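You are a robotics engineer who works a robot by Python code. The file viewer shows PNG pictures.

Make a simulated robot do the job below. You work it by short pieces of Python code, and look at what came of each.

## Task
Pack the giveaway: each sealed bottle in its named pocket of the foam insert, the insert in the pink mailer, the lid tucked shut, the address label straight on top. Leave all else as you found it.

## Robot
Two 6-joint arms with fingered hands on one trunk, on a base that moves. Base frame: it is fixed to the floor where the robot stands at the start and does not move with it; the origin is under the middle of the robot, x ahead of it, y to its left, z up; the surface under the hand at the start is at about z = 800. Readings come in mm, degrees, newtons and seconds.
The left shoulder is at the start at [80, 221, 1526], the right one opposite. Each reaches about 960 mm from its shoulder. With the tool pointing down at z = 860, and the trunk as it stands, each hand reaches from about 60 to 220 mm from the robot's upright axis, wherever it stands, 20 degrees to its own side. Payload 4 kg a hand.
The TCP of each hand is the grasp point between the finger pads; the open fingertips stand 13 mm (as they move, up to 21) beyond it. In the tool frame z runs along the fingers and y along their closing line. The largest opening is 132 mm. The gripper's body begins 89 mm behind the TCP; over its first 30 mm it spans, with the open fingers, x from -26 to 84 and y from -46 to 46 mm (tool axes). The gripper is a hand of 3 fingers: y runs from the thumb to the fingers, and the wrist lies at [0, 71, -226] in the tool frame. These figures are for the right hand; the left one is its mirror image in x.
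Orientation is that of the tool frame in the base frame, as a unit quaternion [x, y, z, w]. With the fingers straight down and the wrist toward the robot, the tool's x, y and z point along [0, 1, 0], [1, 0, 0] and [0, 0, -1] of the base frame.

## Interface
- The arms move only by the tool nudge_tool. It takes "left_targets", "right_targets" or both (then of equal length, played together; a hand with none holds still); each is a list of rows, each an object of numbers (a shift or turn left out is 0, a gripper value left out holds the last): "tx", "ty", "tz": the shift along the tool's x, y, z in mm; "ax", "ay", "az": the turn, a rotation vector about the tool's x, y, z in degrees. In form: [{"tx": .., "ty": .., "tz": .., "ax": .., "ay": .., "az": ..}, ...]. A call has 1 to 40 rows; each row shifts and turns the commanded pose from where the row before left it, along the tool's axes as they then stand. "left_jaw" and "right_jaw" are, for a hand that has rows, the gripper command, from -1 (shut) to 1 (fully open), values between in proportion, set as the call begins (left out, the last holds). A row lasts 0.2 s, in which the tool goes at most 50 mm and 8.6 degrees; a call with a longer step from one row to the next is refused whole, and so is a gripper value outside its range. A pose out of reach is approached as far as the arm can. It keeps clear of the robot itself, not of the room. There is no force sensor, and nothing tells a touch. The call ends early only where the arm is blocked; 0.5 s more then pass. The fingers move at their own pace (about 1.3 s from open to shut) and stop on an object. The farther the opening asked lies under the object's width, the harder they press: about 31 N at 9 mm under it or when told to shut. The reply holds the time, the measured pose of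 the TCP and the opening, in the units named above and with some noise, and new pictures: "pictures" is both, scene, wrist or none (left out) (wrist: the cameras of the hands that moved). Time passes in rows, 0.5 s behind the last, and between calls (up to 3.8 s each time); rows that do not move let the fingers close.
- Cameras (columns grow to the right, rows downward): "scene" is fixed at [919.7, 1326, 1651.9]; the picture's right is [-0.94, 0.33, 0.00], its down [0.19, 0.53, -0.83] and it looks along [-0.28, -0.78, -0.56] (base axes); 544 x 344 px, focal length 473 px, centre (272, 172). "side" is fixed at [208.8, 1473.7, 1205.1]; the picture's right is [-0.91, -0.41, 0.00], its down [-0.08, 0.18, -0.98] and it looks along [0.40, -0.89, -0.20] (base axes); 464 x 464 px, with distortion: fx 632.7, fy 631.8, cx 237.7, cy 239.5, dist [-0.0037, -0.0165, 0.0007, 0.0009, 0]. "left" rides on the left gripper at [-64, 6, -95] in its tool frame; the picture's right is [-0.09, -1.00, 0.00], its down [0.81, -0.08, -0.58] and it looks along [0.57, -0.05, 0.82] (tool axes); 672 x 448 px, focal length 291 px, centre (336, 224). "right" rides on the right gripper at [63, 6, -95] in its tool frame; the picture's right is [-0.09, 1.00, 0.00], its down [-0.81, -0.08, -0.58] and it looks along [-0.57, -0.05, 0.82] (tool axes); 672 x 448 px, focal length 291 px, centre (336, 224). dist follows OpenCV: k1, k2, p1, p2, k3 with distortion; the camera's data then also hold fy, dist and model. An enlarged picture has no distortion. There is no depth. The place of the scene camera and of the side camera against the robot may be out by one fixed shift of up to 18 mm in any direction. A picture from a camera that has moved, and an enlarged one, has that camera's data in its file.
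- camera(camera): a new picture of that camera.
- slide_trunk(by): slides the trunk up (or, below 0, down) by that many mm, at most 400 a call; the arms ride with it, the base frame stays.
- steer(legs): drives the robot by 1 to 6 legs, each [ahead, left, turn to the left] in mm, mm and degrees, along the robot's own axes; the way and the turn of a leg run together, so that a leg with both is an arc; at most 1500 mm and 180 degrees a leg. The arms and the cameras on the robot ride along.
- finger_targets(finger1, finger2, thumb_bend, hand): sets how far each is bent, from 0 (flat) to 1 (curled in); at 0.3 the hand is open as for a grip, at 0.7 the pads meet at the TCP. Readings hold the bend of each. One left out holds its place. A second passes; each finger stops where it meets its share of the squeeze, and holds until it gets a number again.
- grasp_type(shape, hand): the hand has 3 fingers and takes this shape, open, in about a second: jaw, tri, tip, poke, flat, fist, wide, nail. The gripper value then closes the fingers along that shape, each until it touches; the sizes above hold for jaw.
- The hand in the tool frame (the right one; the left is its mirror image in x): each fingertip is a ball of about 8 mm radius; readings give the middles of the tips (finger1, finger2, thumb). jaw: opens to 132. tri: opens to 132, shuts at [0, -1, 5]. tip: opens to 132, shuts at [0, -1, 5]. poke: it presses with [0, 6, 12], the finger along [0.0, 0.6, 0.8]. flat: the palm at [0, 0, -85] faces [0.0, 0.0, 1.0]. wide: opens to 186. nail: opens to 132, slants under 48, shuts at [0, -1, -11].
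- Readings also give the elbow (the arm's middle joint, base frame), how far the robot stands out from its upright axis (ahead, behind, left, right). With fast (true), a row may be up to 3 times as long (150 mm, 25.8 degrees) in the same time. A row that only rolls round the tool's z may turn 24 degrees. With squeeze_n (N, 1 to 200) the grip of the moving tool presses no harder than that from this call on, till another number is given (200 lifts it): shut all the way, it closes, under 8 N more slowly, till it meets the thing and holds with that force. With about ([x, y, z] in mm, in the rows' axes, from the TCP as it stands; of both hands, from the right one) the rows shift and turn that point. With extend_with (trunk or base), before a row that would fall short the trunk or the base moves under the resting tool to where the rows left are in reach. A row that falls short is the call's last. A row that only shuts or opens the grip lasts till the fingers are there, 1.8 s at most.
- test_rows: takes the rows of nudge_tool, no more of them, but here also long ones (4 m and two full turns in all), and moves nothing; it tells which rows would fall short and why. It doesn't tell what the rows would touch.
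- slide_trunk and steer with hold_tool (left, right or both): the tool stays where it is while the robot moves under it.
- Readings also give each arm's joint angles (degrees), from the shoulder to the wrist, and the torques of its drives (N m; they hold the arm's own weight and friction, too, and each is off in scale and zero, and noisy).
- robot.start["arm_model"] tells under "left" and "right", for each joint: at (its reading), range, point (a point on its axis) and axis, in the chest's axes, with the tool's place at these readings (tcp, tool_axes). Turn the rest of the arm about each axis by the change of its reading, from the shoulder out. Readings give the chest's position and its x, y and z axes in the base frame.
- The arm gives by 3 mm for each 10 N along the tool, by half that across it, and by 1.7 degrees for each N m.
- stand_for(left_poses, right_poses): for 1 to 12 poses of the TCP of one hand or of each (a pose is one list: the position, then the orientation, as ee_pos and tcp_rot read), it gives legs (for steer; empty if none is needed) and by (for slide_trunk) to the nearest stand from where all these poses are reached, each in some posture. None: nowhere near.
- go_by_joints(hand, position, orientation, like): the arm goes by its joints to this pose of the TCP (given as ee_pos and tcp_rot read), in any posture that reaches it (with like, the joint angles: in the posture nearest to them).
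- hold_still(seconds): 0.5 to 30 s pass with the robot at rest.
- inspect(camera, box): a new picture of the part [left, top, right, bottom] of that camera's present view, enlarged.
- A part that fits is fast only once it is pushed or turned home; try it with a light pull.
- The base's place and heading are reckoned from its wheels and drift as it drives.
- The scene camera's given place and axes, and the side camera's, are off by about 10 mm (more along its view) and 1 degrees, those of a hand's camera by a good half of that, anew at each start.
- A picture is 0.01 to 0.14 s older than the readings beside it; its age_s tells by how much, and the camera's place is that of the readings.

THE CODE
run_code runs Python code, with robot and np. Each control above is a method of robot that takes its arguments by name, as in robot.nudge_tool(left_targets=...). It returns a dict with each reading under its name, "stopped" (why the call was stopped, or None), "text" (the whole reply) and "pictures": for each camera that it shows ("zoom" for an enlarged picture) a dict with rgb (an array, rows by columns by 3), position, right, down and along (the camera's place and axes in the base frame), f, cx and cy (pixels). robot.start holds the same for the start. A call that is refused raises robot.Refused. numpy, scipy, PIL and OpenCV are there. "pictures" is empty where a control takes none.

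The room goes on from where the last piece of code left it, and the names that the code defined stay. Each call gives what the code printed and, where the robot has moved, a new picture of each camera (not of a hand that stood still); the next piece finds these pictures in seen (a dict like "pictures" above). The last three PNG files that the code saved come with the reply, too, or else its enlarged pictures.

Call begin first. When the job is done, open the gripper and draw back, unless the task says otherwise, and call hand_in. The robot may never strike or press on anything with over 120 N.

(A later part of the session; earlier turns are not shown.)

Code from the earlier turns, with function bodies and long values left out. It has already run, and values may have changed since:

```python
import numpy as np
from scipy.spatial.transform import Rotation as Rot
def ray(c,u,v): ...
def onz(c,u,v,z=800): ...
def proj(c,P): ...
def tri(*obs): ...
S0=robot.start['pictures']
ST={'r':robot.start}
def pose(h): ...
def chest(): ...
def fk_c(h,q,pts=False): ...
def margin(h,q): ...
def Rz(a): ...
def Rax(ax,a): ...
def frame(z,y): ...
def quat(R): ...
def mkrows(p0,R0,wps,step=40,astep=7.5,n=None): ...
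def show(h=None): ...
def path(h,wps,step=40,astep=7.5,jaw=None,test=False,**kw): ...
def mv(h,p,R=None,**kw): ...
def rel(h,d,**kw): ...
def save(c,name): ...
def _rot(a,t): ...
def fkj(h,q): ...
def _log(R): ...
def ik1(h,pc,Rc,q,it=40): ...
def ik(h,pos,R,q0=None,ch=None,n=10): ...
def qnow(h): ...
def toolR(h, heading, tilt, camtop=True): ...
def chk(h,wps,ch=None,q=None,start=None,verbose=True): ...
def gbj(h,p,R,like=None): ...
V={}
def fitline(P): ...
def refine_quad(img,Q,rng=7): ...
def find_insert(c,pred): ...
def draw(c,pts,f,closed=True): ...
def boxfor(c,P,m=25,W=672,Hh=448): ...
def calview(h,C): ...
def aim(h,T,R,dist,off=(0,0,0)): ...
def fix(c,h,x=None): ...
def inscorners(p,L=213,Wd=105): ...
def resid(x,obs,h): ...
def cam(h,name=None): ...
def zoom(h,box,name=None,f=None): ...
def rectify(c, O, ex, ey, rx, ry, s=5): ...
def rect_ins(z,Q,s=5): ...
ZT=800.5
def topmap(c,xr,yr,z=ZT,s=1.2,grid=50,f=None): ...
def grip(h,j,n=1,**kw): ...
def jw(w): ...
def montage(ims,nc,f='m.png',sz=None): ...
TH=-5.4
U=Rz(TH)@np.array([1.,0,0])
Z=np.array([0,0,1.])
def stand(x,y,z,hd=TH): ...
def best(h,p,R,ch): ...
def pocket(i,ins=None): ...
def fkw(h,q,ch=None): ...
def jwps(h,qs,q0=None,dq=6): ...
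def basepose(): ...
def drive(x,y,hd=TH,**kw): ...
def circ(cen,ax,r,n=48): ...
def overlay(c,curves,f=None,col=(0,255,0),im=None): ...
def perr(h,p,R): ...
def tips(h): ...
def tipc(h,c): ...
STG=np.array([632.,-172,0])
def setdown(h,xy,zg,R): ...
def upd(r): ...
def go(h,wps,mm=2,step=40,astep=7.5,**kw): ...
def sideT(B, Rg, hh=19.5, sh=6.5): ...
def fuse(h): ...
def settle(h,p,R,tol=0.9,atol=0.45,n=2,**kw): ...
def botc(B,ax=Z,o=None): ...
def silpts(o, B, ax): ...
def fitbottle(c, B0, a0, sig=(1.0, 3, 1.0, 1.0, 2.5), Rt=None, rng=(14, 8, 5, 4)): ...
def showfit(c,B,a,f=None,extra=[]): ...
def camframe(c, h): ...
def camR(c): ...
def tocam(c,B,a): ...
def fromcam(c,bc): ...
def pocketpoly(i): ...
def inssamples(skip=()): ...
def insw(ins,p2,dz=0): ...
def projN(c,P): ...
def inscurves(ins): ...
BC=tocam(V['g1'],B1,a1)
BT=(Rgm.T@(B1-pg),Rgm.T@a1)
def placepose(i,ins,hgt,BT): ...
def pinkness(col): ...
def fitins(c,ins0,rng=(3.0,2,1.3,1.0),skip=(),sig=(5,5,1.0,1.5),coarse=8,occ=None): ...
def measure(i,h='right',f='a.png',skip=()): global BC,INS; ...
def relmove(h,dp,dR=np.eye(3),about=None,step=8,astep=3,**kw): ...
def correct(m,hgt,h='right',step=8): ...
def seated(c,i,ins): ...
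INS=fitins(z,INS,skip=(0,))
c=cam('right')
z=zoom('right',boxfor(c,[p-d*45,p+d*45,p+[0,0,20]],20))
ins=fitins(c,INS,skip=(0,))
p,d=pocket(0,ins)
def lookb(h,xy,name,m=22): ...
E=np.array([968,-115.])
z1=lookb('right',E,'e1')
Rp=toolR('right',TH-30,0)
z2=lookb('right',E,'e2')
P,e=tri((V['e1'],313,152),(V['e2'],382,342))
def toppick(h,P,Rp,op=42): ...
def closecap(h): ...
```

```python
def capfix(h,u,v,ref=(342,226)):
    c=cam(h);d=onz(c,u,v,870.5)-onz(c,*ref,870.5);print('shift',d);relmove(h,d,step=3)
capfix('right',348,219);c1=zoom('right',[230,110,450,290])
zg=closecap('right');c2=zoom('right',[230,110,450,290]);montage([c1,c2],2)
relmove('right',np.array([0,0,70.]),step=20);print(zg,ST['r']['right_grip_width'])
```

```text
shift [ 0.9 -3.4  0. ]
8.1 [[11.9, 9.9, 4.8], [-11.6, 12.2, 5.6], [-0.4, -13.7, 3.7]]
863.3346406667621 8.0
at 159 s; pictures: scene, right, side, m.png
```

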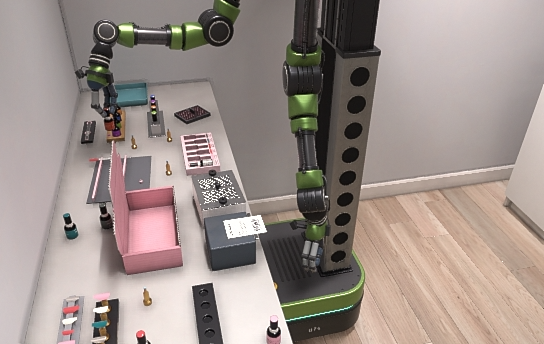

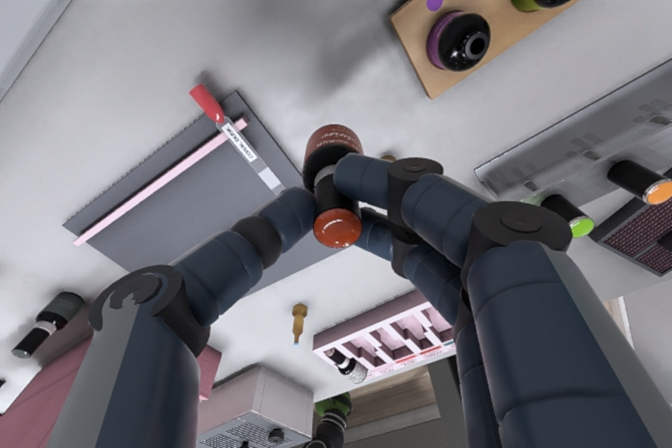

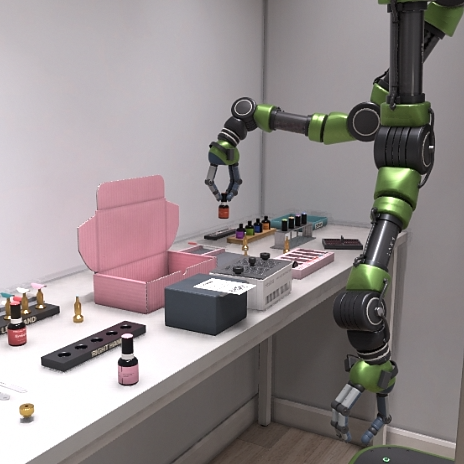

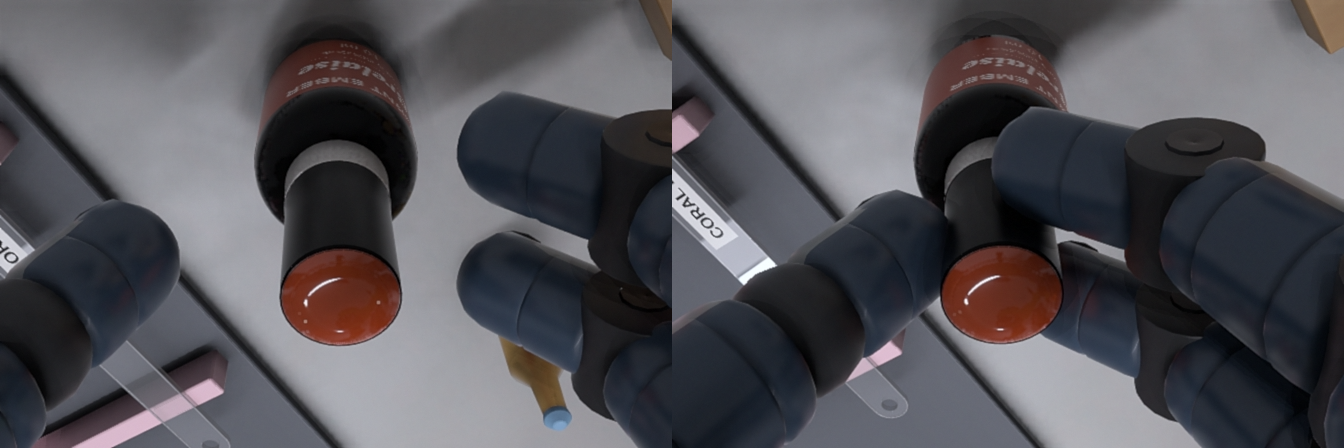

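```python
def stage(zg):
    Rs=toolR('right',TH-20,0)
    c=cam('right');print(ST['r']['right_grip_width'])
    go('right',[(np.r_[STG[:2],zg+70],Rs)],step=25,astep=5)
    c=cam('right');ins=fitins(c,INS,skip=SKIP,coarse=14)
    return ins,Rs
def regrasp1(stg):
    z1=lookb('right',stg,'s1z')
    Rg=toolR('right',TH,75);T=sideT(np.r_[stg[:2],ZT],Rg,hh=22)
    go('right',[(stg+[-20,0,925],toolR('right',TH-10,30)),(T-25*U+[0,0,70],toolR('right',TH,60)),(T-25*U+[0,0,45],Rg)],jaw=jw(60),step=25)
    z2=lookb('right',stg,'s2z')
    return z1,z2
SKIP=(0,)
drive(190,40)
ins,Rs=stage(zg);print(ins-INS)
```

```text
base [188.8, 40.4, -5.3]
8.0
insert [703.0, -2.89, 824.31, -5.43] n 197 med res 0.11
[ 2.3 -2.9  0.2  0.1]
at 163 s; pictures: scene, right, left, side
```

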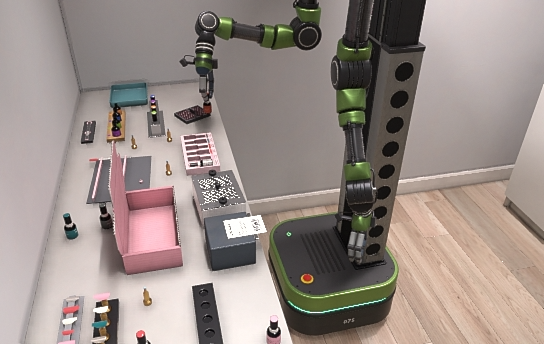

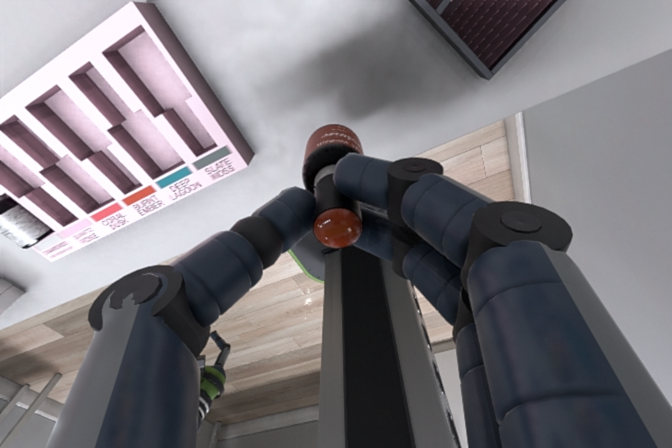

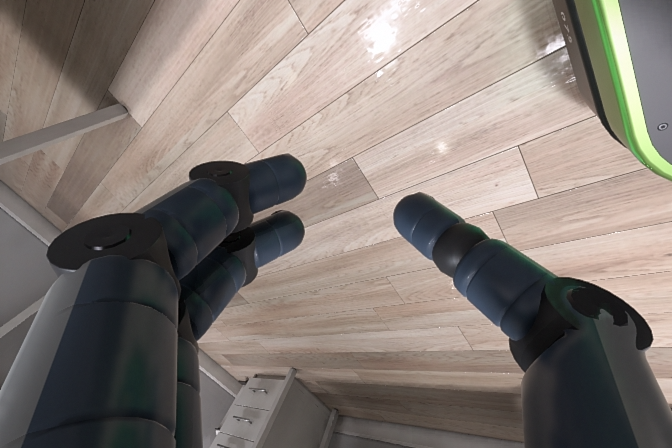

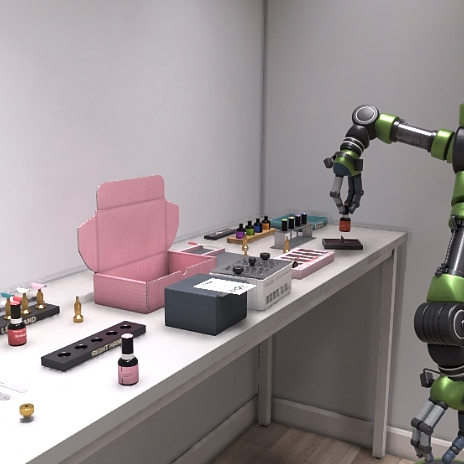

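```python
def stgspot(ins): return np.r_[(ins[:3]+Rz(ins[3])@np.array([-53,-177,0]))[:2],0]
def setdown(h,xy,zg,R):
    T=np.r_[xy[:2],zg];fuse(h)
    go(h,[(T+[0,0,8],R)],step=12);settle(h,T+[0,0,8],R,tol=1.2,atol=.5,n=1)
    relmove(h,np.array([0,0,T[2]-0.7-pose(h)[0][2]]),step=3);fuse(h);show(h)
    grip(h,jw(22),n=2);grip(h,jw(50),n=2)
    relmove(h,np.array([0,0,60.]),step=15)
INS=ins;STG=stgspot(INS);print(STG)
setdown('right',STG,zg,Rs)
z1,z2=regrasp1(STG)
B0=STG+[0,0,ZT]+2.6*Rs[:,1]
Bg,ag=fitbottle(z2,B0,Z,sig=(1.5,4,4,.01,.01),rng=(30,20,14,8,5,4));print(Bg)
montage([showfit(z1,Bg,ag),showfit(z2,Bg,ag)],2)
```

```text
[ 633.5 -174.1    0. ]
settled 1.1 0.28
right [ 633.5 -172.1  862.9] z [0.002, 0.002, -1.0] y [-0.429, -0.903, -0.002] w 8.8 q [2.7, -4.0, 0.0, 96.1, 38.7, -80.4, 104.9]
fit [ 0.8  1.9 -2.9  0.   0. ]
[ 629.6 -174.5  801.3]
at 175 s; pictures: scene, right, side, m.png
```

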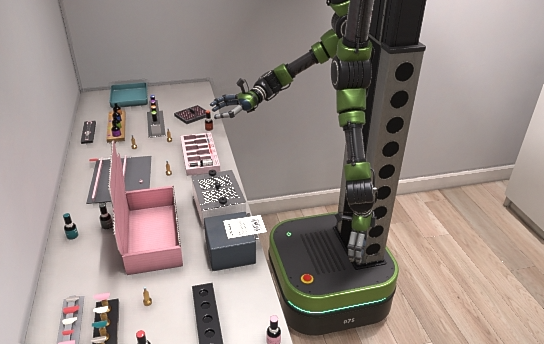

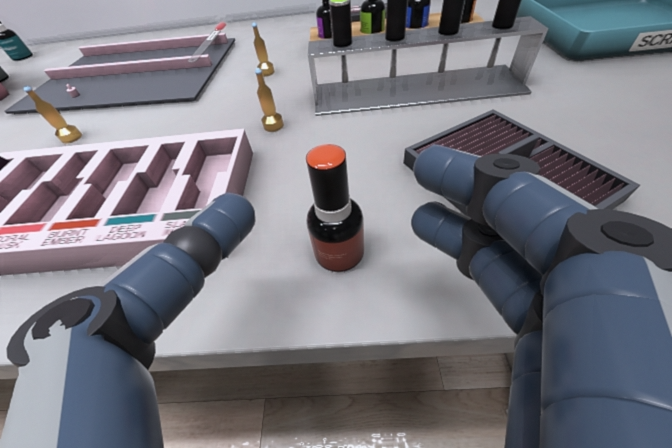

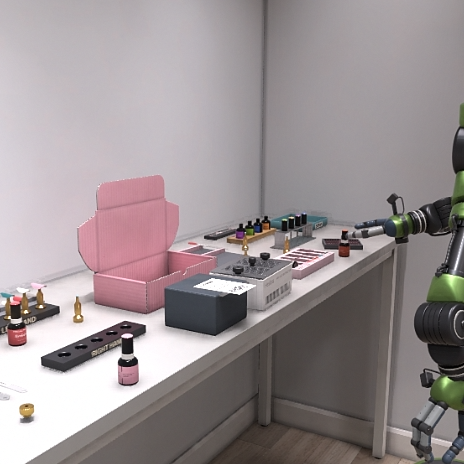

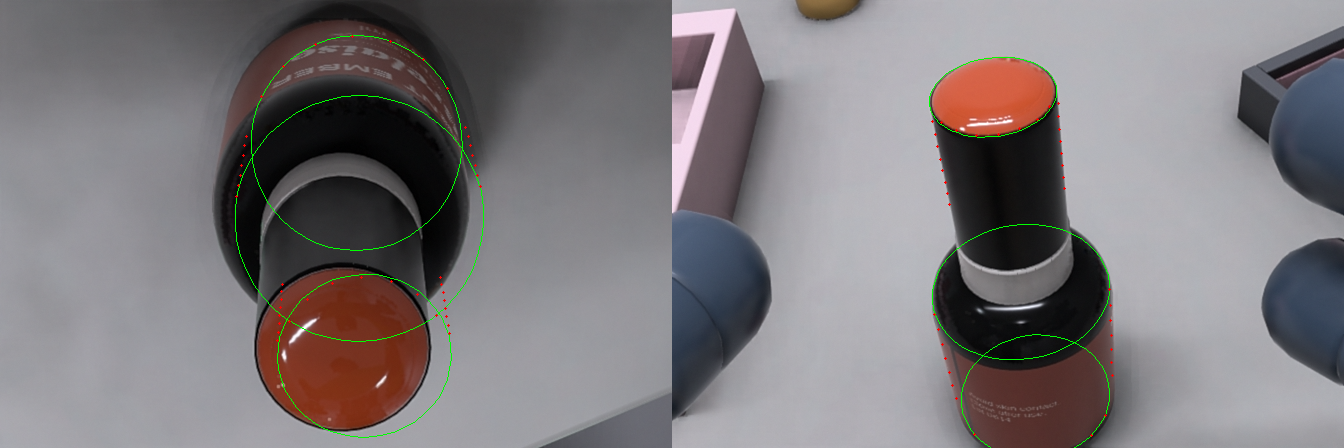

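```python
BC0=(BC[0].copy(),BC[1].copy())
def sidegrasp(z2,Bg,Rg=None):
    global BC,BT
    h='right';Rg=pose(h)[1] if Rg is None else Rg
    d=Bg-camR(z2)@BC0[0]-z2['position'];print('shift',d)
    p,R=pose(h);go(h,[(p+d+[0,0,10],R)],step=12,jaw=jw(50));upd(robot.hold_still(seconds=0.5))
    z=zoom(h,[170,50,500,290]);Bn,an=fitbottle(z,Bg,Z,sig=(1.5,3,3,.01,.01),rng=(20,14,8,5,4))
    d=Bn-camR(z)@BC0[0]-z['position'];print('shift',d);assert np.linalg.norm(d-[0,0,-10])<5
    relmove(h,d,step=4);upd(robot.hold_still(seconds=0.5));fuse(h);show(h)
    g0=zoom(h,[170,35,500,290]);Bn,an=fitbottle(g0,Bn,Z,sig=(1.5,3,3,.01,.01),rng=(14,8,5,4));print('off',camR(g0).T@(Bn-g0['position'])-BC0[0])
    r=grip(h,-1,n=2,squeeze_n=10);r=upd(robot.hold_still(seconds=0.5));print(r[h+'_grip_width'],r[h+'_fingertips']);fuse(h)
    g1=zoom(h,[170,35,500,290]);B1,a1=fitbottle(g1,Bn,Z,sig=(.7,3,1,1,2.5),rng=(20,14,8,5,4))
    BC=tocam(g1,B1,a1);pg,Rgm=camframe(g1,h);BT=(Rgm.T@(B1-pg),Rgm.T@a1);print(BT[0],np.round(BT[1],3).tolist())
    assert 22<r[h+'_grip_width']<31
    relmove(h,np.array([0,0,20.]),step=5);g2=zoom(h,[170,35,500,290])
    montage([showfit(g1,B1,a1),showfit(g2,*fromcam(g2,BC))],2)
sidegrasp(z2,Bg)
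Tp,Rpl=placepose(3,INS,12.5,BT);print(Tp,np.round(Rpl,2),best('right',Tp+[0,0,60],Rpl,chest()))
```

```text
shift [ 22.4   0.6 -42.3]
fit [ 0.5  1.  -0.4  0.   0. ]
shift [  0.8   1.5 -10.3]
right [ 624.8 -170.1  825.8] z [0.961, -0.092, -0.259] y [-0.093, -0.996, 0.007] w 50.9 q [6.4, -19.8, 0.0, 71.8, 109.3, -49.5, -31.1]
fit [-0.3  0.5  0.   0.   0. ]
off [ 1.1  1.2 -0.6]
25.9 [[11.9, 20.6, 5.2], [-11.7, 20.8, 5.0], [-0.1, -20.9, 3.7]]
fit [-0.4  1.4  0.   0.8 -0.9]
[-21.9   0.9   9.9] [0.97, 0.021, -0.244]
[718.6 -23.6 841. ] [[-1.   0.1  0.2]
 [ 0.1  1.  -0. ]
 [-0.2  0.  -1. ]] [(12, [-35, 17, 0, 76, 139, 103, 123]), (12, [-35, 17, 0, 76, -41, -103, -57])]
at 182 s; pictures: scene, right, side, m.png
```

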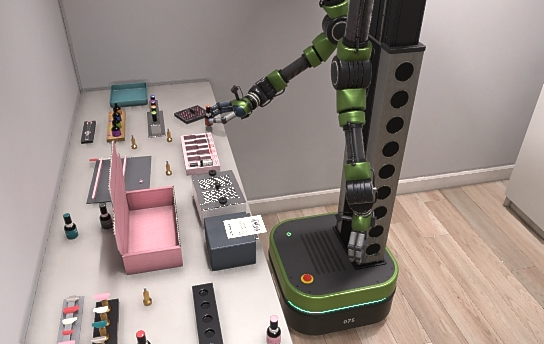

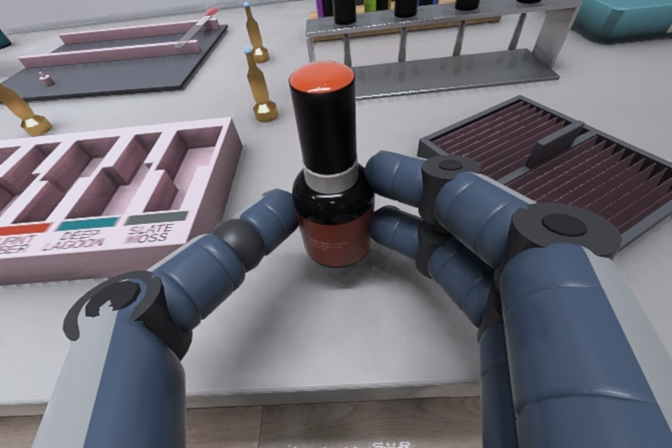

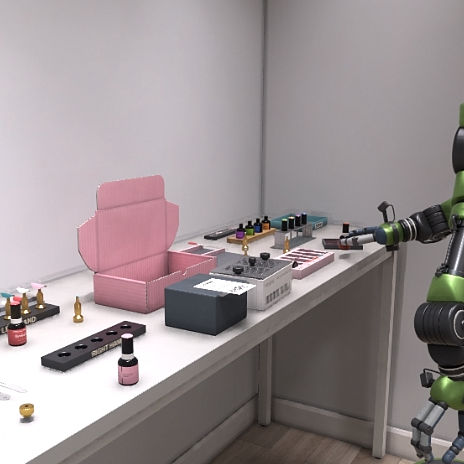

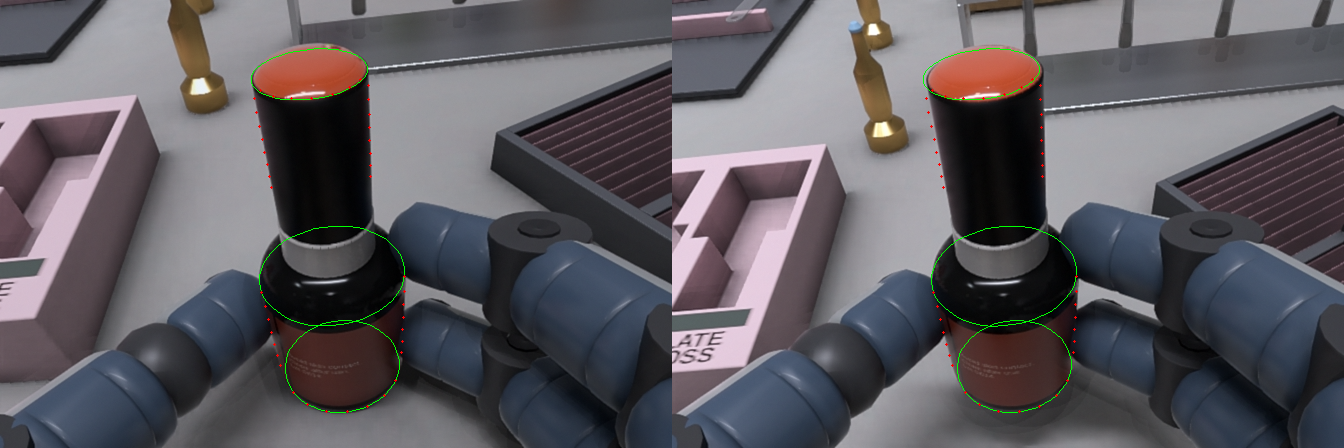

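```python
def lowest(p,R,h='right'):
    s=1 if h=='right' else -1
    pts=[(x,y,z) for x in (-28,28) for y,z in ((-35,13),(35,13),(-75,-45),(70,-45),(-60,-138),(60,-138))]+[(84*s,y,z) for y in (-20,30) for z in (-89,-125)]+[(50*s,0,-5)]
    W=np.array([p+R@np.array(t,float) for t in pts]);return W[W[:,2].argmin()]
def plan_minus(Tp,Rpl):
    p,R=pose('right');w1=[(p+[10,10,60],R)]
    q1,_,_=chk('right',w1,verbose=False)
    qe=[q for q in ik('right',Tp+[0,0,60],Rpl) if q[5]<0][0]
    qm=(q1+qe)/2;pm,Rm=fkw('right',qm);qm,e=ik('right',[680,-70,930],Rm,qm)
    w=w1+jwps('right',[qm,qe],q1)+[(Tp+[0,0,60],Rpl)]
    return w
w=plan_minus(Tp,Rpl)
for p,R in w[::2]:print(p,np.round(R[:,2],2).tolist(),lowest(p,R))
print(len(w),chk('right',w,verbose=False))
```

```text
[ 633.6 -160.7  906. ] [0.96, -0.09, -0.26] [ 642.1 -126.5  875.4]
[ 659.2 -123.7  933.5] [0.99, 0.1, -0.14] [602.3 -61.9 896.5]
[673.4 -90.  949. ] [0.95, 0.3, -0.08] [609.6 -51.8 895.2]
[679.5 -64.9 952.9] [0.87, 0.48, -0.09] [614.6 -53.4 888.9]
[680.9 -52.3 948. ] [0.76, 0.62, -0.17] [619.5 -67.6 881.4]
[680.5 -54.1 938.7] [0.65, 0.7, -0.3] [625.3 -93.8 877. ]
[680. -70. 930.] [0.53, 0.72, -0.46] [ 632.  -129.7  879.4]
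[679.4 -59.6 901.4] [0.41, 0.68, -0.61] [685.9 -81.1 860.5]
[681.2 -53.4 881.3] [0.32, 0.59, -0.74] [690.7 -81.6 845.3]
[686.3 -49.2 870.7] [0.25, 0.47, -0.85] [699.8 -82.5 841. ]
[694.8 -44.4 870.3] [0.21, 0.31, -0.93] [661.  -61.3 843. ]
[706.1 -36.7 880.5] [0.21, 0.15, -0.97] [675.4 -62.4 856.5]
[718.6 -23.6 901. ] [0.24, -0.02, -0.97] [692.1 -56.7 881.5]
26 (array([ -34.7,   16.6,    0. ,   75.6,  -40.9, -103.5,  -56.9]), np.float64(0.29976332595090865), np.float64(11.519250718957423))
at 182 s; pictures: none, as the robot has not moved
```

```python
def lift_path(w,zmin=885):
    out=[]
    for p,R in w[:-1]:
        out.append((p+[0,0,max(0,zmin-lowest(p,R)[2])],R))
    return out+[w[-1]]
w2=lift_path(w);print(chk('right',w2,verbose=False))
go('right',w2,step=30,astep=8);show('right')
m=measure(3,skip=SKIP)
```

```text
(array([ -34.8,   16.6,    0. ,   75.7,  -40.9, -103.5,  -56.9]), np.float64(0.020493519912245475), np.float64(8.533815803305004))
right [719.4 -22.  901.5] z [0.246, -0.015, -0.969] y [0.076, 0.997, 0.003] w 25.8 q [-34.9, 16.0, 0.0, 77.1, -40.9, -104.0, -57.0]
insert [702.9, -2.05, 824.24, -5.42] n 147 med res 0.19
insert [703.1, -1.93, 824.21, -5.4] n 140 med res 0.11
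fit [-0.9  0.   1.5 -0.2 -0.7]
long,lat,height [-3.3 -0.4 71.4] yaw -0.92 pitch 0.12
at 190 s; pictures: scene, right, side, a.png
```

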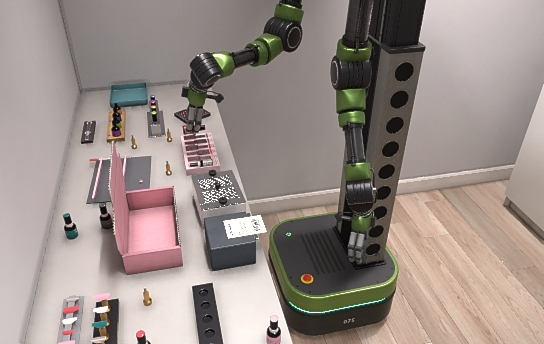

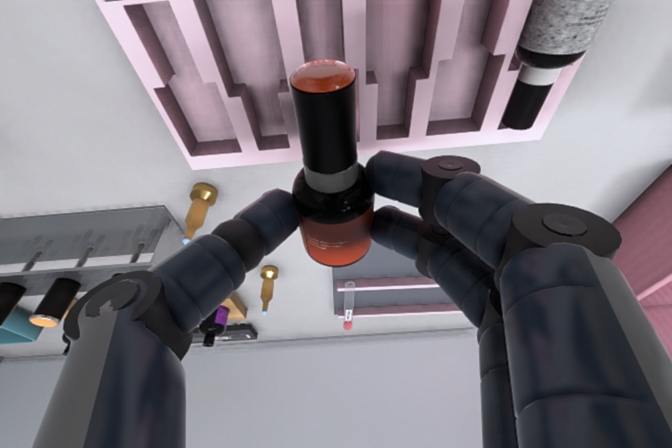

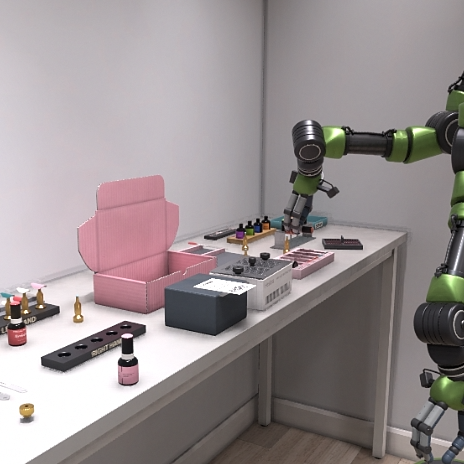

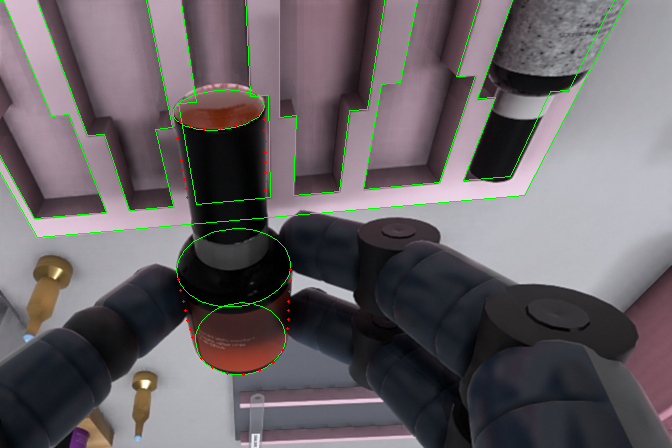

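```python
def measure(i,h='right',f='a.png',skip=()):
    global INS,BC
    upd(robot.hold_still(seconds=0.5));fuse(h)
    c=cam(h);ins=fitins(c,INS,skip=skip,coarse=4)
    Bw,aw=fromcam(c,BC);p,d=pocket(i,ins)
    cen=proj(c,Bw+aw*30);side=np.sign(proj(c,ins[:3])[0]-cen[0])
    x0=int(np.clip(336-240+side*70,0,672-480));z=zoom(h,[x0,0,x0+480,320]);ins=fitins(z,ins,coarse=0,skip=skip,sig=(5,5,2,1.5))
    zb=zoom(h,[170,35,500,290]);Bw,aw=fromcam(zb,BC);Bw,aw=fitbottle(zb,Bw,aw,sig=(.15,1,.05,.15,1),rng=(8,5,4))
    INS=ins;p,d=pocket(i,ins);cb=Bw+aw*35.3;l=np.cross(Z,d)
    e=np.array([(cb-p)@d,(cb-p)@l,(cb-p)[2]]);print('>> long,lat,height',e,'yaw',round(np.degrees(aw@l),2),'pitch',round(np.degrees(aw[2]),2))
    if f:showfit(z,Bw,aw,f,inscurves(ins))
    return cb,aw,p,d
def correct(m,hgt,h='right',step=8,lon=0.4):
    cb,aw,p,d=m;ax=np.cross(aw,d);dR=Rot.from_rotvec(ax).as_matrix()
    return relmove(h,p+d*lon+[0,0,hgt]-cb,dR,cb,step=step)
def aligned(m,lon=0.4): return abs((m[0]-m[2])@m[3]-lon)<1.1 and abs((m[0]-m[2])@np.cross(Z,m[3]))<0.9 and abs(np.degrees(m[1]@np.cross(Z,m[3])))<1
def lay(i,hgt=12.3):
    m=measure(i,skip=SKIP);correct(m,30)
    m=measure(i,skip=SKIP);correct(m,hgt+4,step=4)
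    m=measure(i,skip=SKIP)
    for k in range(3):
        correct(m,hgt,step=2);m=measure(i,skip=SKIP)
        if aligned(m):break
    print(tips('right'),aligned(m));return m
def release():
    grip('right',jw(33),n=3);c1=zoom('right',[170,0,530,290])
    relmove('right',np.array([0,0,10.]),step=5);grip('right',jw(45),n=1)
    relmove('right',np.array([0,0,40.]),step=10);c2=zoom('right',[170,0,530,290])
    montage([c1,c2],2)
m=lay(3)
if aligned(m):release()
```

```text
insert [702.87, -1.95, 824.21, -5.4] n 149 med res 0.17
insert [703.1, -1.87, 824.12, -5.37] n 140 med res 0.11
fit [-0.2 -0.   0.  -0.  -0.7]
>> long,lat,height [-2.7 -0.4 72.9] yaw -0.98 pitch -0.07
insert [703.55, -1.12, 823.65, -5.46] n 120 med res 0.11
insert [703.7, -1.06, 823.46, -5.41] n 96 med res 0.11
fit [-0.7  0.1  0.  -0.  -0.6]
>> long,lat,height [ 1.   0.  32.1] yaw 0.23 pitch -0.05
insert [703.42, -2.5, 823.44, -5.53] n 105 med res 0.19
insert [703.5, -2.43, 823.37, -5.45] n 68 med res 0.11
fit [-0.7  0.1  0.  -0.  -0.5]
>> long,lat,height [-1.1  0.7 15.8] yaw 0.35 pitch -0.03
insert [703.64, -1.17, 823.99, -5.53] n 99 med res 0.11
insert [703.7, -1.07, 823.99, -5.59] n 58 med res 0.11
fit [-0.9  0.3  0.  -0.  -0.2]
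>> long,lat,height [ 0.4  0.  12.7] yaw 0.28 pitch 0.09
[[708.2  -0.5 834.1]
 [731.3  -1.9 838.8]
 [717.  -42.  836.8]] True
at 201 s; pictures: scene, right, side, a.png, m.png
```

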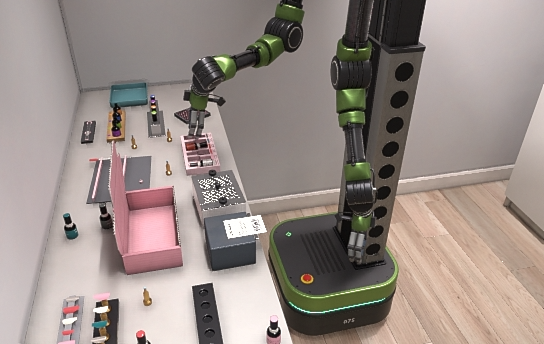

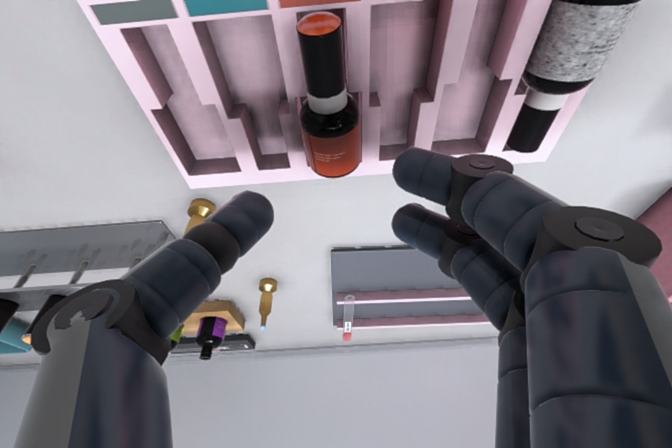

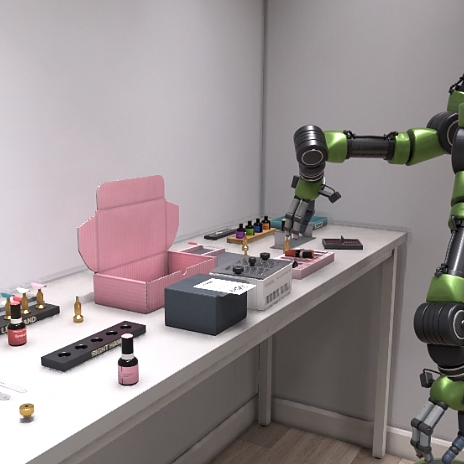

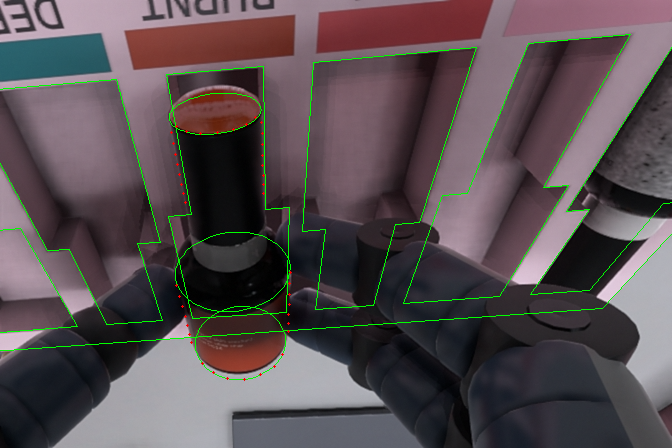

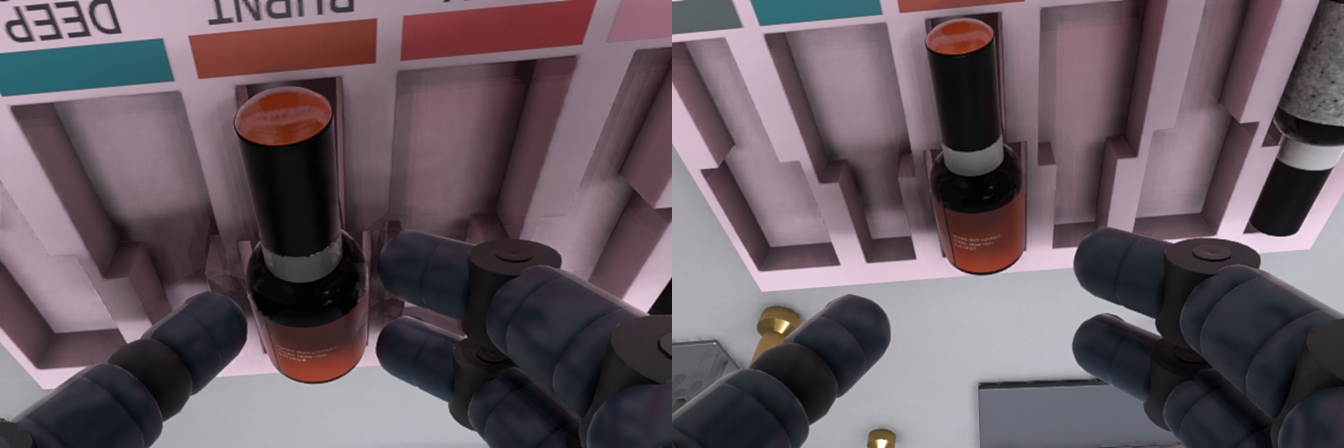

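```python
def jplan(h,p,R,zmin=885,pick=None,via=None):
    q0=qnow(h);s=ik(h,p,R)
    s=[q for q in s if margin(h,q)>3 and (pick is None or pick(q))];qe=min(s,key=lambda q:np.abs(q-q0).sum())
    w=jwps(h,([] if via is None else via)+[qe],q0)[:-1]+[(np.array(p,float),R)]
    out=[(a+[0,0,max(0,zmin-lowest(a,b,h)[2])],b) for a,b in w[:-1]]+[w[-1]]
    return out
def sideview(idx):
    upd(robot.hold_still(seconds=0.5));c=cam('right');ins=fitins(c,INS,skip=SKIP);ims=[]
    for i in idx:
        p,d=pocket(i,ins);z=zoom('right',boxfor(c,[p-d*45,p+d*45,p+[0,0,20]],20))
        ims.append(overlay(z,botc(p-d*35.3+[0,0,-1],d)+inscurves(ins)[i+1:i+2]))
    montage(ims,min(2,len(ims)),'a.png')
SKIP=(0,3)
relmove('right',np.array([0,0,25.]),step=15)
w=jplan('right',[680,-110,900],toolR('right',50,70),pick=lambda q:q[5]<0);print([np.round(p).tolist() for p,R in w[::3]])
go('right',w,jaw=1,astep=8);sideview([3])
```

```text
[[707.0, -28.0, 906.0], [687.0, -41.0, 908.0], [670.0, -46.0, 917.0], [661.0, -50.0, 923.0], [661.0, -59.0, 925.0], [669.0, -77.0, 923.0], [680.0, -110.0, 900.0]]
right hand would fall short: row 6, 7, 8, 9, 10, 12 (row 6: joint 5 at its end (1 is at the shoulder); short by 7.0 mm and 6.0 degrees; another posture of the arm reaches the last pose; with extend_with the robot looks for a place from which the rows are in reach)
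right fingertips at the last pose, as now bent (base frame): [[708.0, -123.0, 910.0], [703.0, -130.0, 888.0], [658.0, -88.0, 900.0]]
  wp [706.9 -28.5 906.1] q [ -32.6   14.7    0.    80.5  -35.8 -106.7  -56.9] err 0.3 margin 8.3
  wp [700.2 -33.5 907.2] q [ -29.9   14.1    0.    82.6  -30.4 -109.   -55.6] err 0.3 margin 6.0
  wp [693.4 -37.5 907.8] q [ -27.3   13.4    0.    84.2  -24.9 -111.1  -53.7] err 0.3 margin 3.9
  wp [686.7 -40.7 908. ] q [ -24.6   12.6    0.    85.4  -19.2 -113.   -51.2] err 0.3 margin 2.0
  wp [680.5 -43.1 910.3] q [ -22.    11.9    0.    86.8  -13.4 -114.9  -48.4] err 0.3 margin 0.1
  wp [674.8 -44.9 913.6] q [ -19.3   11.1    0.    88.    -7.4 -115.   -45. ] err 8.9 margin 0.0
  wp [669.9 -46.3 916.6] q [ -16.7   10.3    0.    88.9   -1.2 -115.   -41.3] err 16.3 margin 0.0
  wp [665.9 -47.5 919.1] q [ -14.1    9.5    0.    89.5    5.1 -115.   -37.3] err 21.3 margin 0.0
  wp [662.9 -48.8 921.3] q [ -11.4    8.6    0.    89.8   11.5 -115.   -33.1] err 23.5 margin 0.0
  wp [660.9 -50.4 923.1] q [  -8.8    7.7    0.    89.7   17.9 -115.   -28.9] err 23.5 margin 0.0
  wp [660.  -52.4 924.4] q [  -6.1    6.8    0.    89.3   24.2 -115.   -24.9] err 23.5 margin 0.0
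  wp [660.1 -55.1 925.1] q [  -3.5    5.9    0.    88.6   30.3 -115.   -21.2] err 23.5 margin 0.0
  wp [661.1 -58.8 925.4] q [  -0.8    5.     0.    87.5   36.3 -115.   -17.9] err 23.5 margin 0.0
  wp [663.  -63.6 925.1] q [   1.8    4.2    0.    86.    42.  -114.7  -15. ] err 23.5 margin 0.0
  wp [665.7 -69.7 924.3] q [   4.5    3.5    0.    84.2   47.6 -112.9  -12.5] err 23.5 margin 0.0
  wp [668.9 -77.3 922.9] q [   7.1    3.     0.    82.    53.  -111.1  -10.6] err 23.5 margin 0.0
  wp [672.6 -86.4 921. ] q [   9.8    2.5    0.    79.4   58.3 -109.4   -9.2] err 23.5 margin 0.0
  wp [676.3 -97.3 918.6] q [  12.4    2.3    0.    76.3   63.5 -107.8   -8.3] err 23.5 margin 0.0
  wp [ 680. -110.  900.] q [  15.     3.3    0.    68.7   68.  -105.1  -10.6] err 23.5 margin 0.0
Traceback (most recent call last):
  File "code57", line 17, in <module>
    go('right',w,jaw=1,astep=8);sideview([3])
    ~~^^^^^^^^^^^^^^^^^^^^^^^^^
  File "code36", line 7, in go
    print(t);chk(h,wps);raise RuntimeError('path check failed')
                        ^^^^^^^^^^^^^^^^^^^^^^^^^^^^^^^^^^^^^^^
RuntimeError: path check failed
at 202 s; pictures: scene, right, side
```

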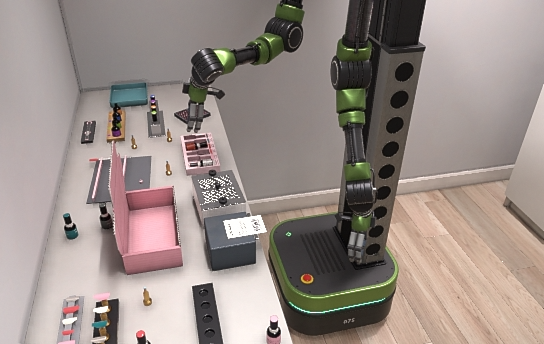

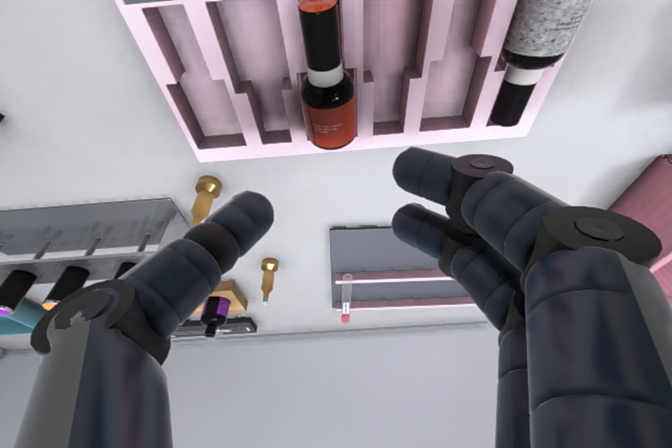

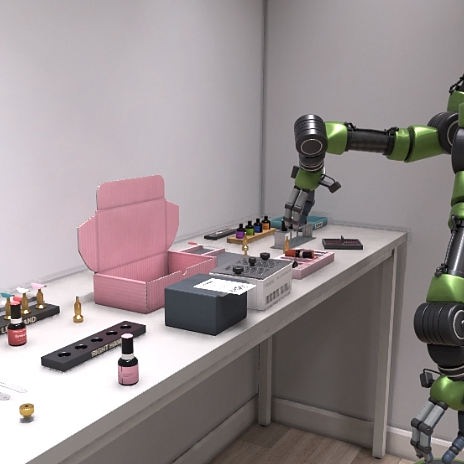

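```python
def jplan(h,p,R,zmin=885,pick=None,via=None):
    q0=qnow(h);s=ik(h,p,R)
    s=[q for q in s if margin(h,q)>3 and (pick is None or pick(q))];qe=min(s,key=lambda q:np.abs(q-q0).sum())
    for red in (0,15,30,45):
        if via is not None:vv=via
        else:
            qm=(q0+qe)/2;qm[5]-=np.sign(qm[5])*red;vv=[qm]
        w=jwps(h,vv+[qe],q0)[:-1]+[(np.array(p,float),R)]
        out=[(a+[0,0,max(0,zmin-lowest(a,b,h)[2])],b) for a,b in w[:-1]]+[w[-1]]
        q,e,m=chk(h,out,verbose=False)
        if e<1.5 and m>3:break
    print('plan',len(out),q,round(e,1),round(m,1),'x range',min(a[0] for a,b in out).round(),max(a[0] for a,b in out).round(),'y',min(a[1] for a,b in out).round(),max(a[1] for a,b in out).round())
    return out
w=jplan('right',[680,-100,900],toolR('right',45,70),pick=lambda q:q[5]<0)
go('right',w,jaw=1,astep=8);sideview([3])
```

```text
plan 20 [ 13.3  -0.4   0.   73.   70.6 -99.3  -7.8] 0.3 8.9 x range 680.0 722.0 y -100.0 -24.0
insert [702.2, -2.03, 824.08, -5.31] n 166 med res 0.11
at 209 s; pictures: scene, right, side, a.png
```

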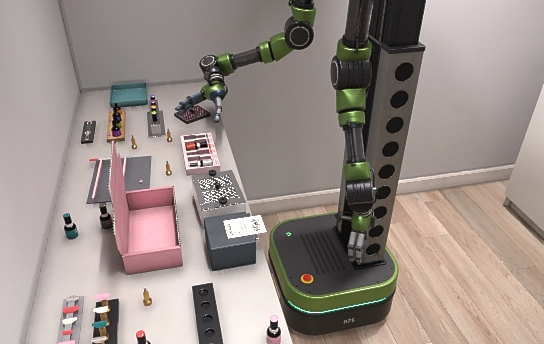

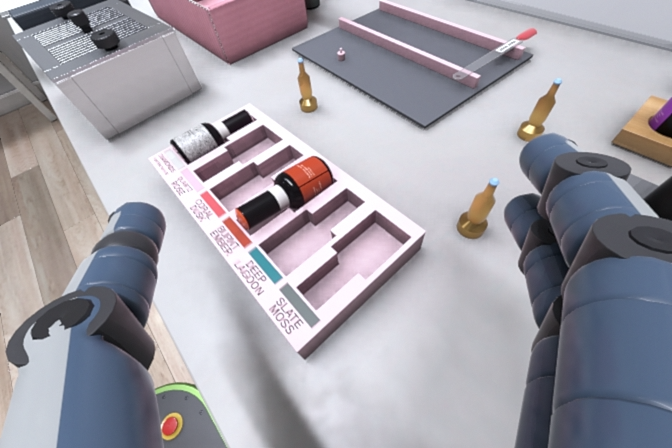

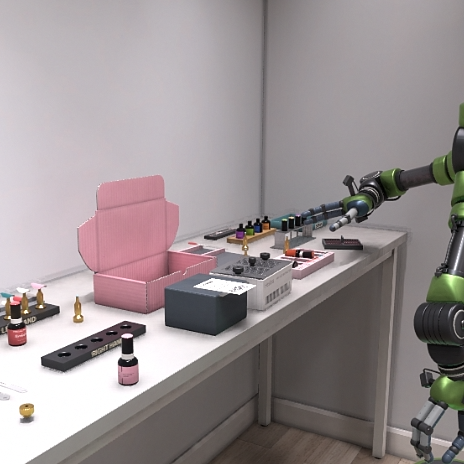

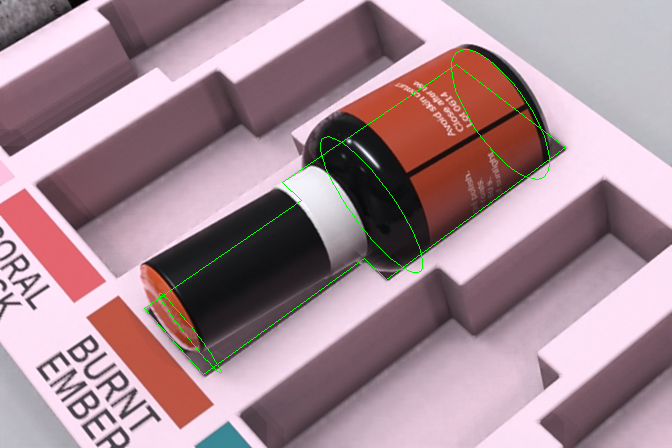

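```python
Rk=toolR('right',TH,0)
p3,d3=pocket(3)
go('right',[([690,-60,915],toolR('right',15,35)),(p3+d3*15+[0,0,80],Rk)])
r=upd(robot.grasp_type(shape='poke',hand='right'));print(r['right_fingertips'],r['right_bend']);fuse('right');print(tips('right'))
c=cam('right');overlay(c,tipc('right',c),'a.png')
u,v=proj(S0['side'],pose('right')[0]);zoom('side',[u-50,v-70,u+50,v+30],None,'b.png')
```

```text
[[11.7, 12.8, -20.1], [-12.6, 14.5, -20.6], [-0.3, 26.4, -11.4]] [0.75, 0.74, 0.73]
[[701.4 -31.3 923.5]
 [677.1 -30.8 923.9]
 [688.3 -43.8 914.7]]
at 213 s; pictures: scene, right, side, a.png, b.png
```

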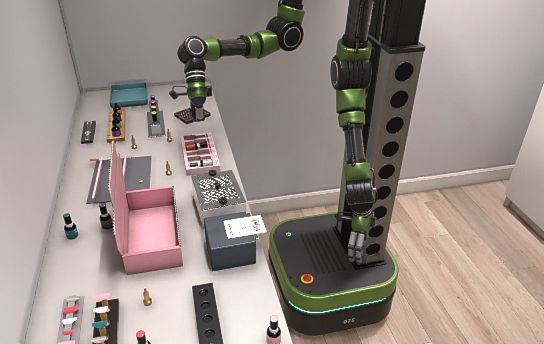

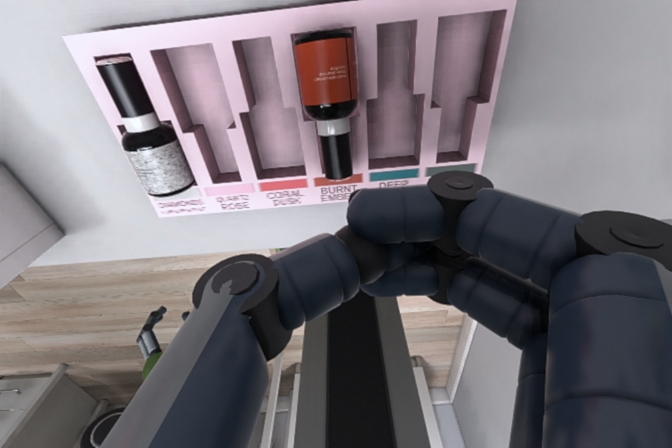

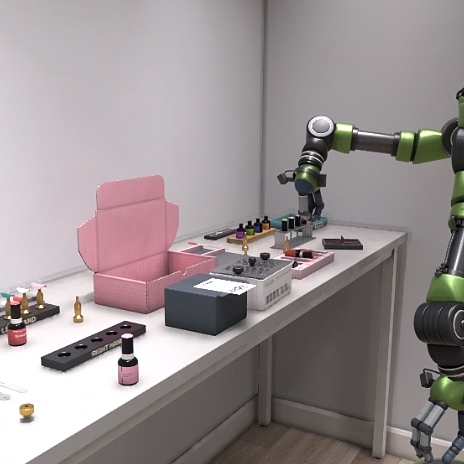

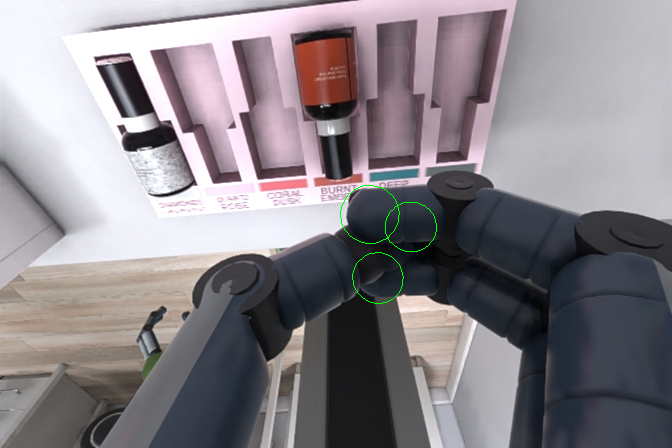

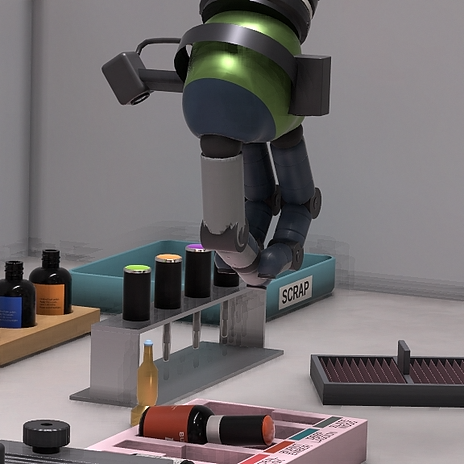

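```python
r=upd(robot.hold_still(seconds=1.5));print(r['right_fingertips'],r['right_bend'],r['right_shape'])
u,v=proj(S0['side'],p3);zoom('side',[u-36,v-36,u+36,v+36],None,'b.png')
```

```text
[[12.0, 13.8, -21.8], [-12.5, 14.7, -21.6], [0.1, 26.4, -13.2]] [0.75, 0.74, 0.75] poke
at 215 s; pictures: scene, side, b.png
```

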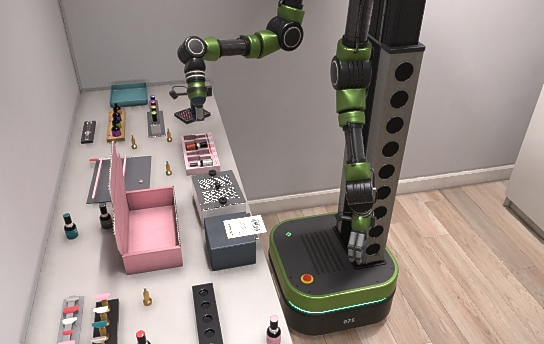

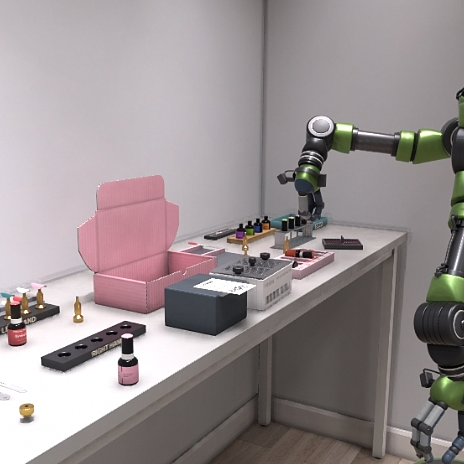

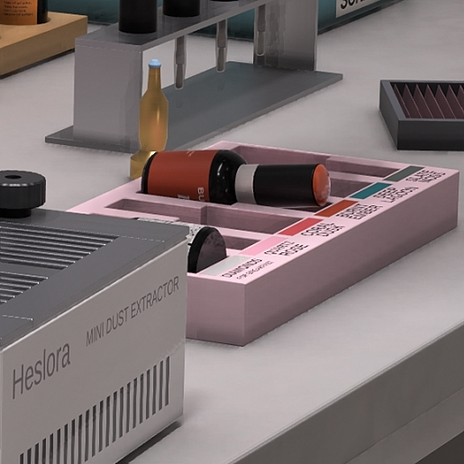

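```python
r=upd(robot.grasp_type(shape='jaw',hand='right'));r=grip('right',jw(80));print(r['right_fingertips'],r['right_grip_width'])
Rk=toolR('right',TH,0)@Rax([1,0,0],-20);print(np.round(Rk,2))
def tipoff(h,k,R): return R@np.array(ST['r'][h+'_fingertips'][k])
c=cam('right');INS=fitins(c,INS,skip=SKIP);p3,d3=pocket(3)
tgt=p3+d3*(55-35.3)+[0,0,-1+8.4+8]
T=tgt-tipoff('right',2,Rk)
go('right',[(T+[0,0,25],Rk)],step=20);settle('right',T+[0,0,25],Rk);print(tips('right'),tgt)
c=cam('right');overlay(c,tipc('right',c)+[circ(tgt,Z,8)],'a.png')
u,v=proj(S0['side'],p3);zoom('side',[u-36,v-45,u+36,v+27],None,'b.png')
```

```text
[[11.8, 47.7, 5.2], [-12.4, 47.3, 5.8], [-0.5, -48.1, 4.7]] 79.5
[[ 1.  -0.1 -0. ]
 [-0.1 -0.9 -0.3]
 [ 0.   0.3 -0.9]]
insert [702.55, -2.44, 823.58, -5.4] n 181 med res 0.1
settled 1.0 0.4
[[ 692.1 -108.8  897.2]
 [ 667.7 -107.1  896.4]
 [ 688.   -16.8  864.6]] [687.1 -18.9 839. ]
at 220 s; pictures: scene, right, side, a.png, b.png
```

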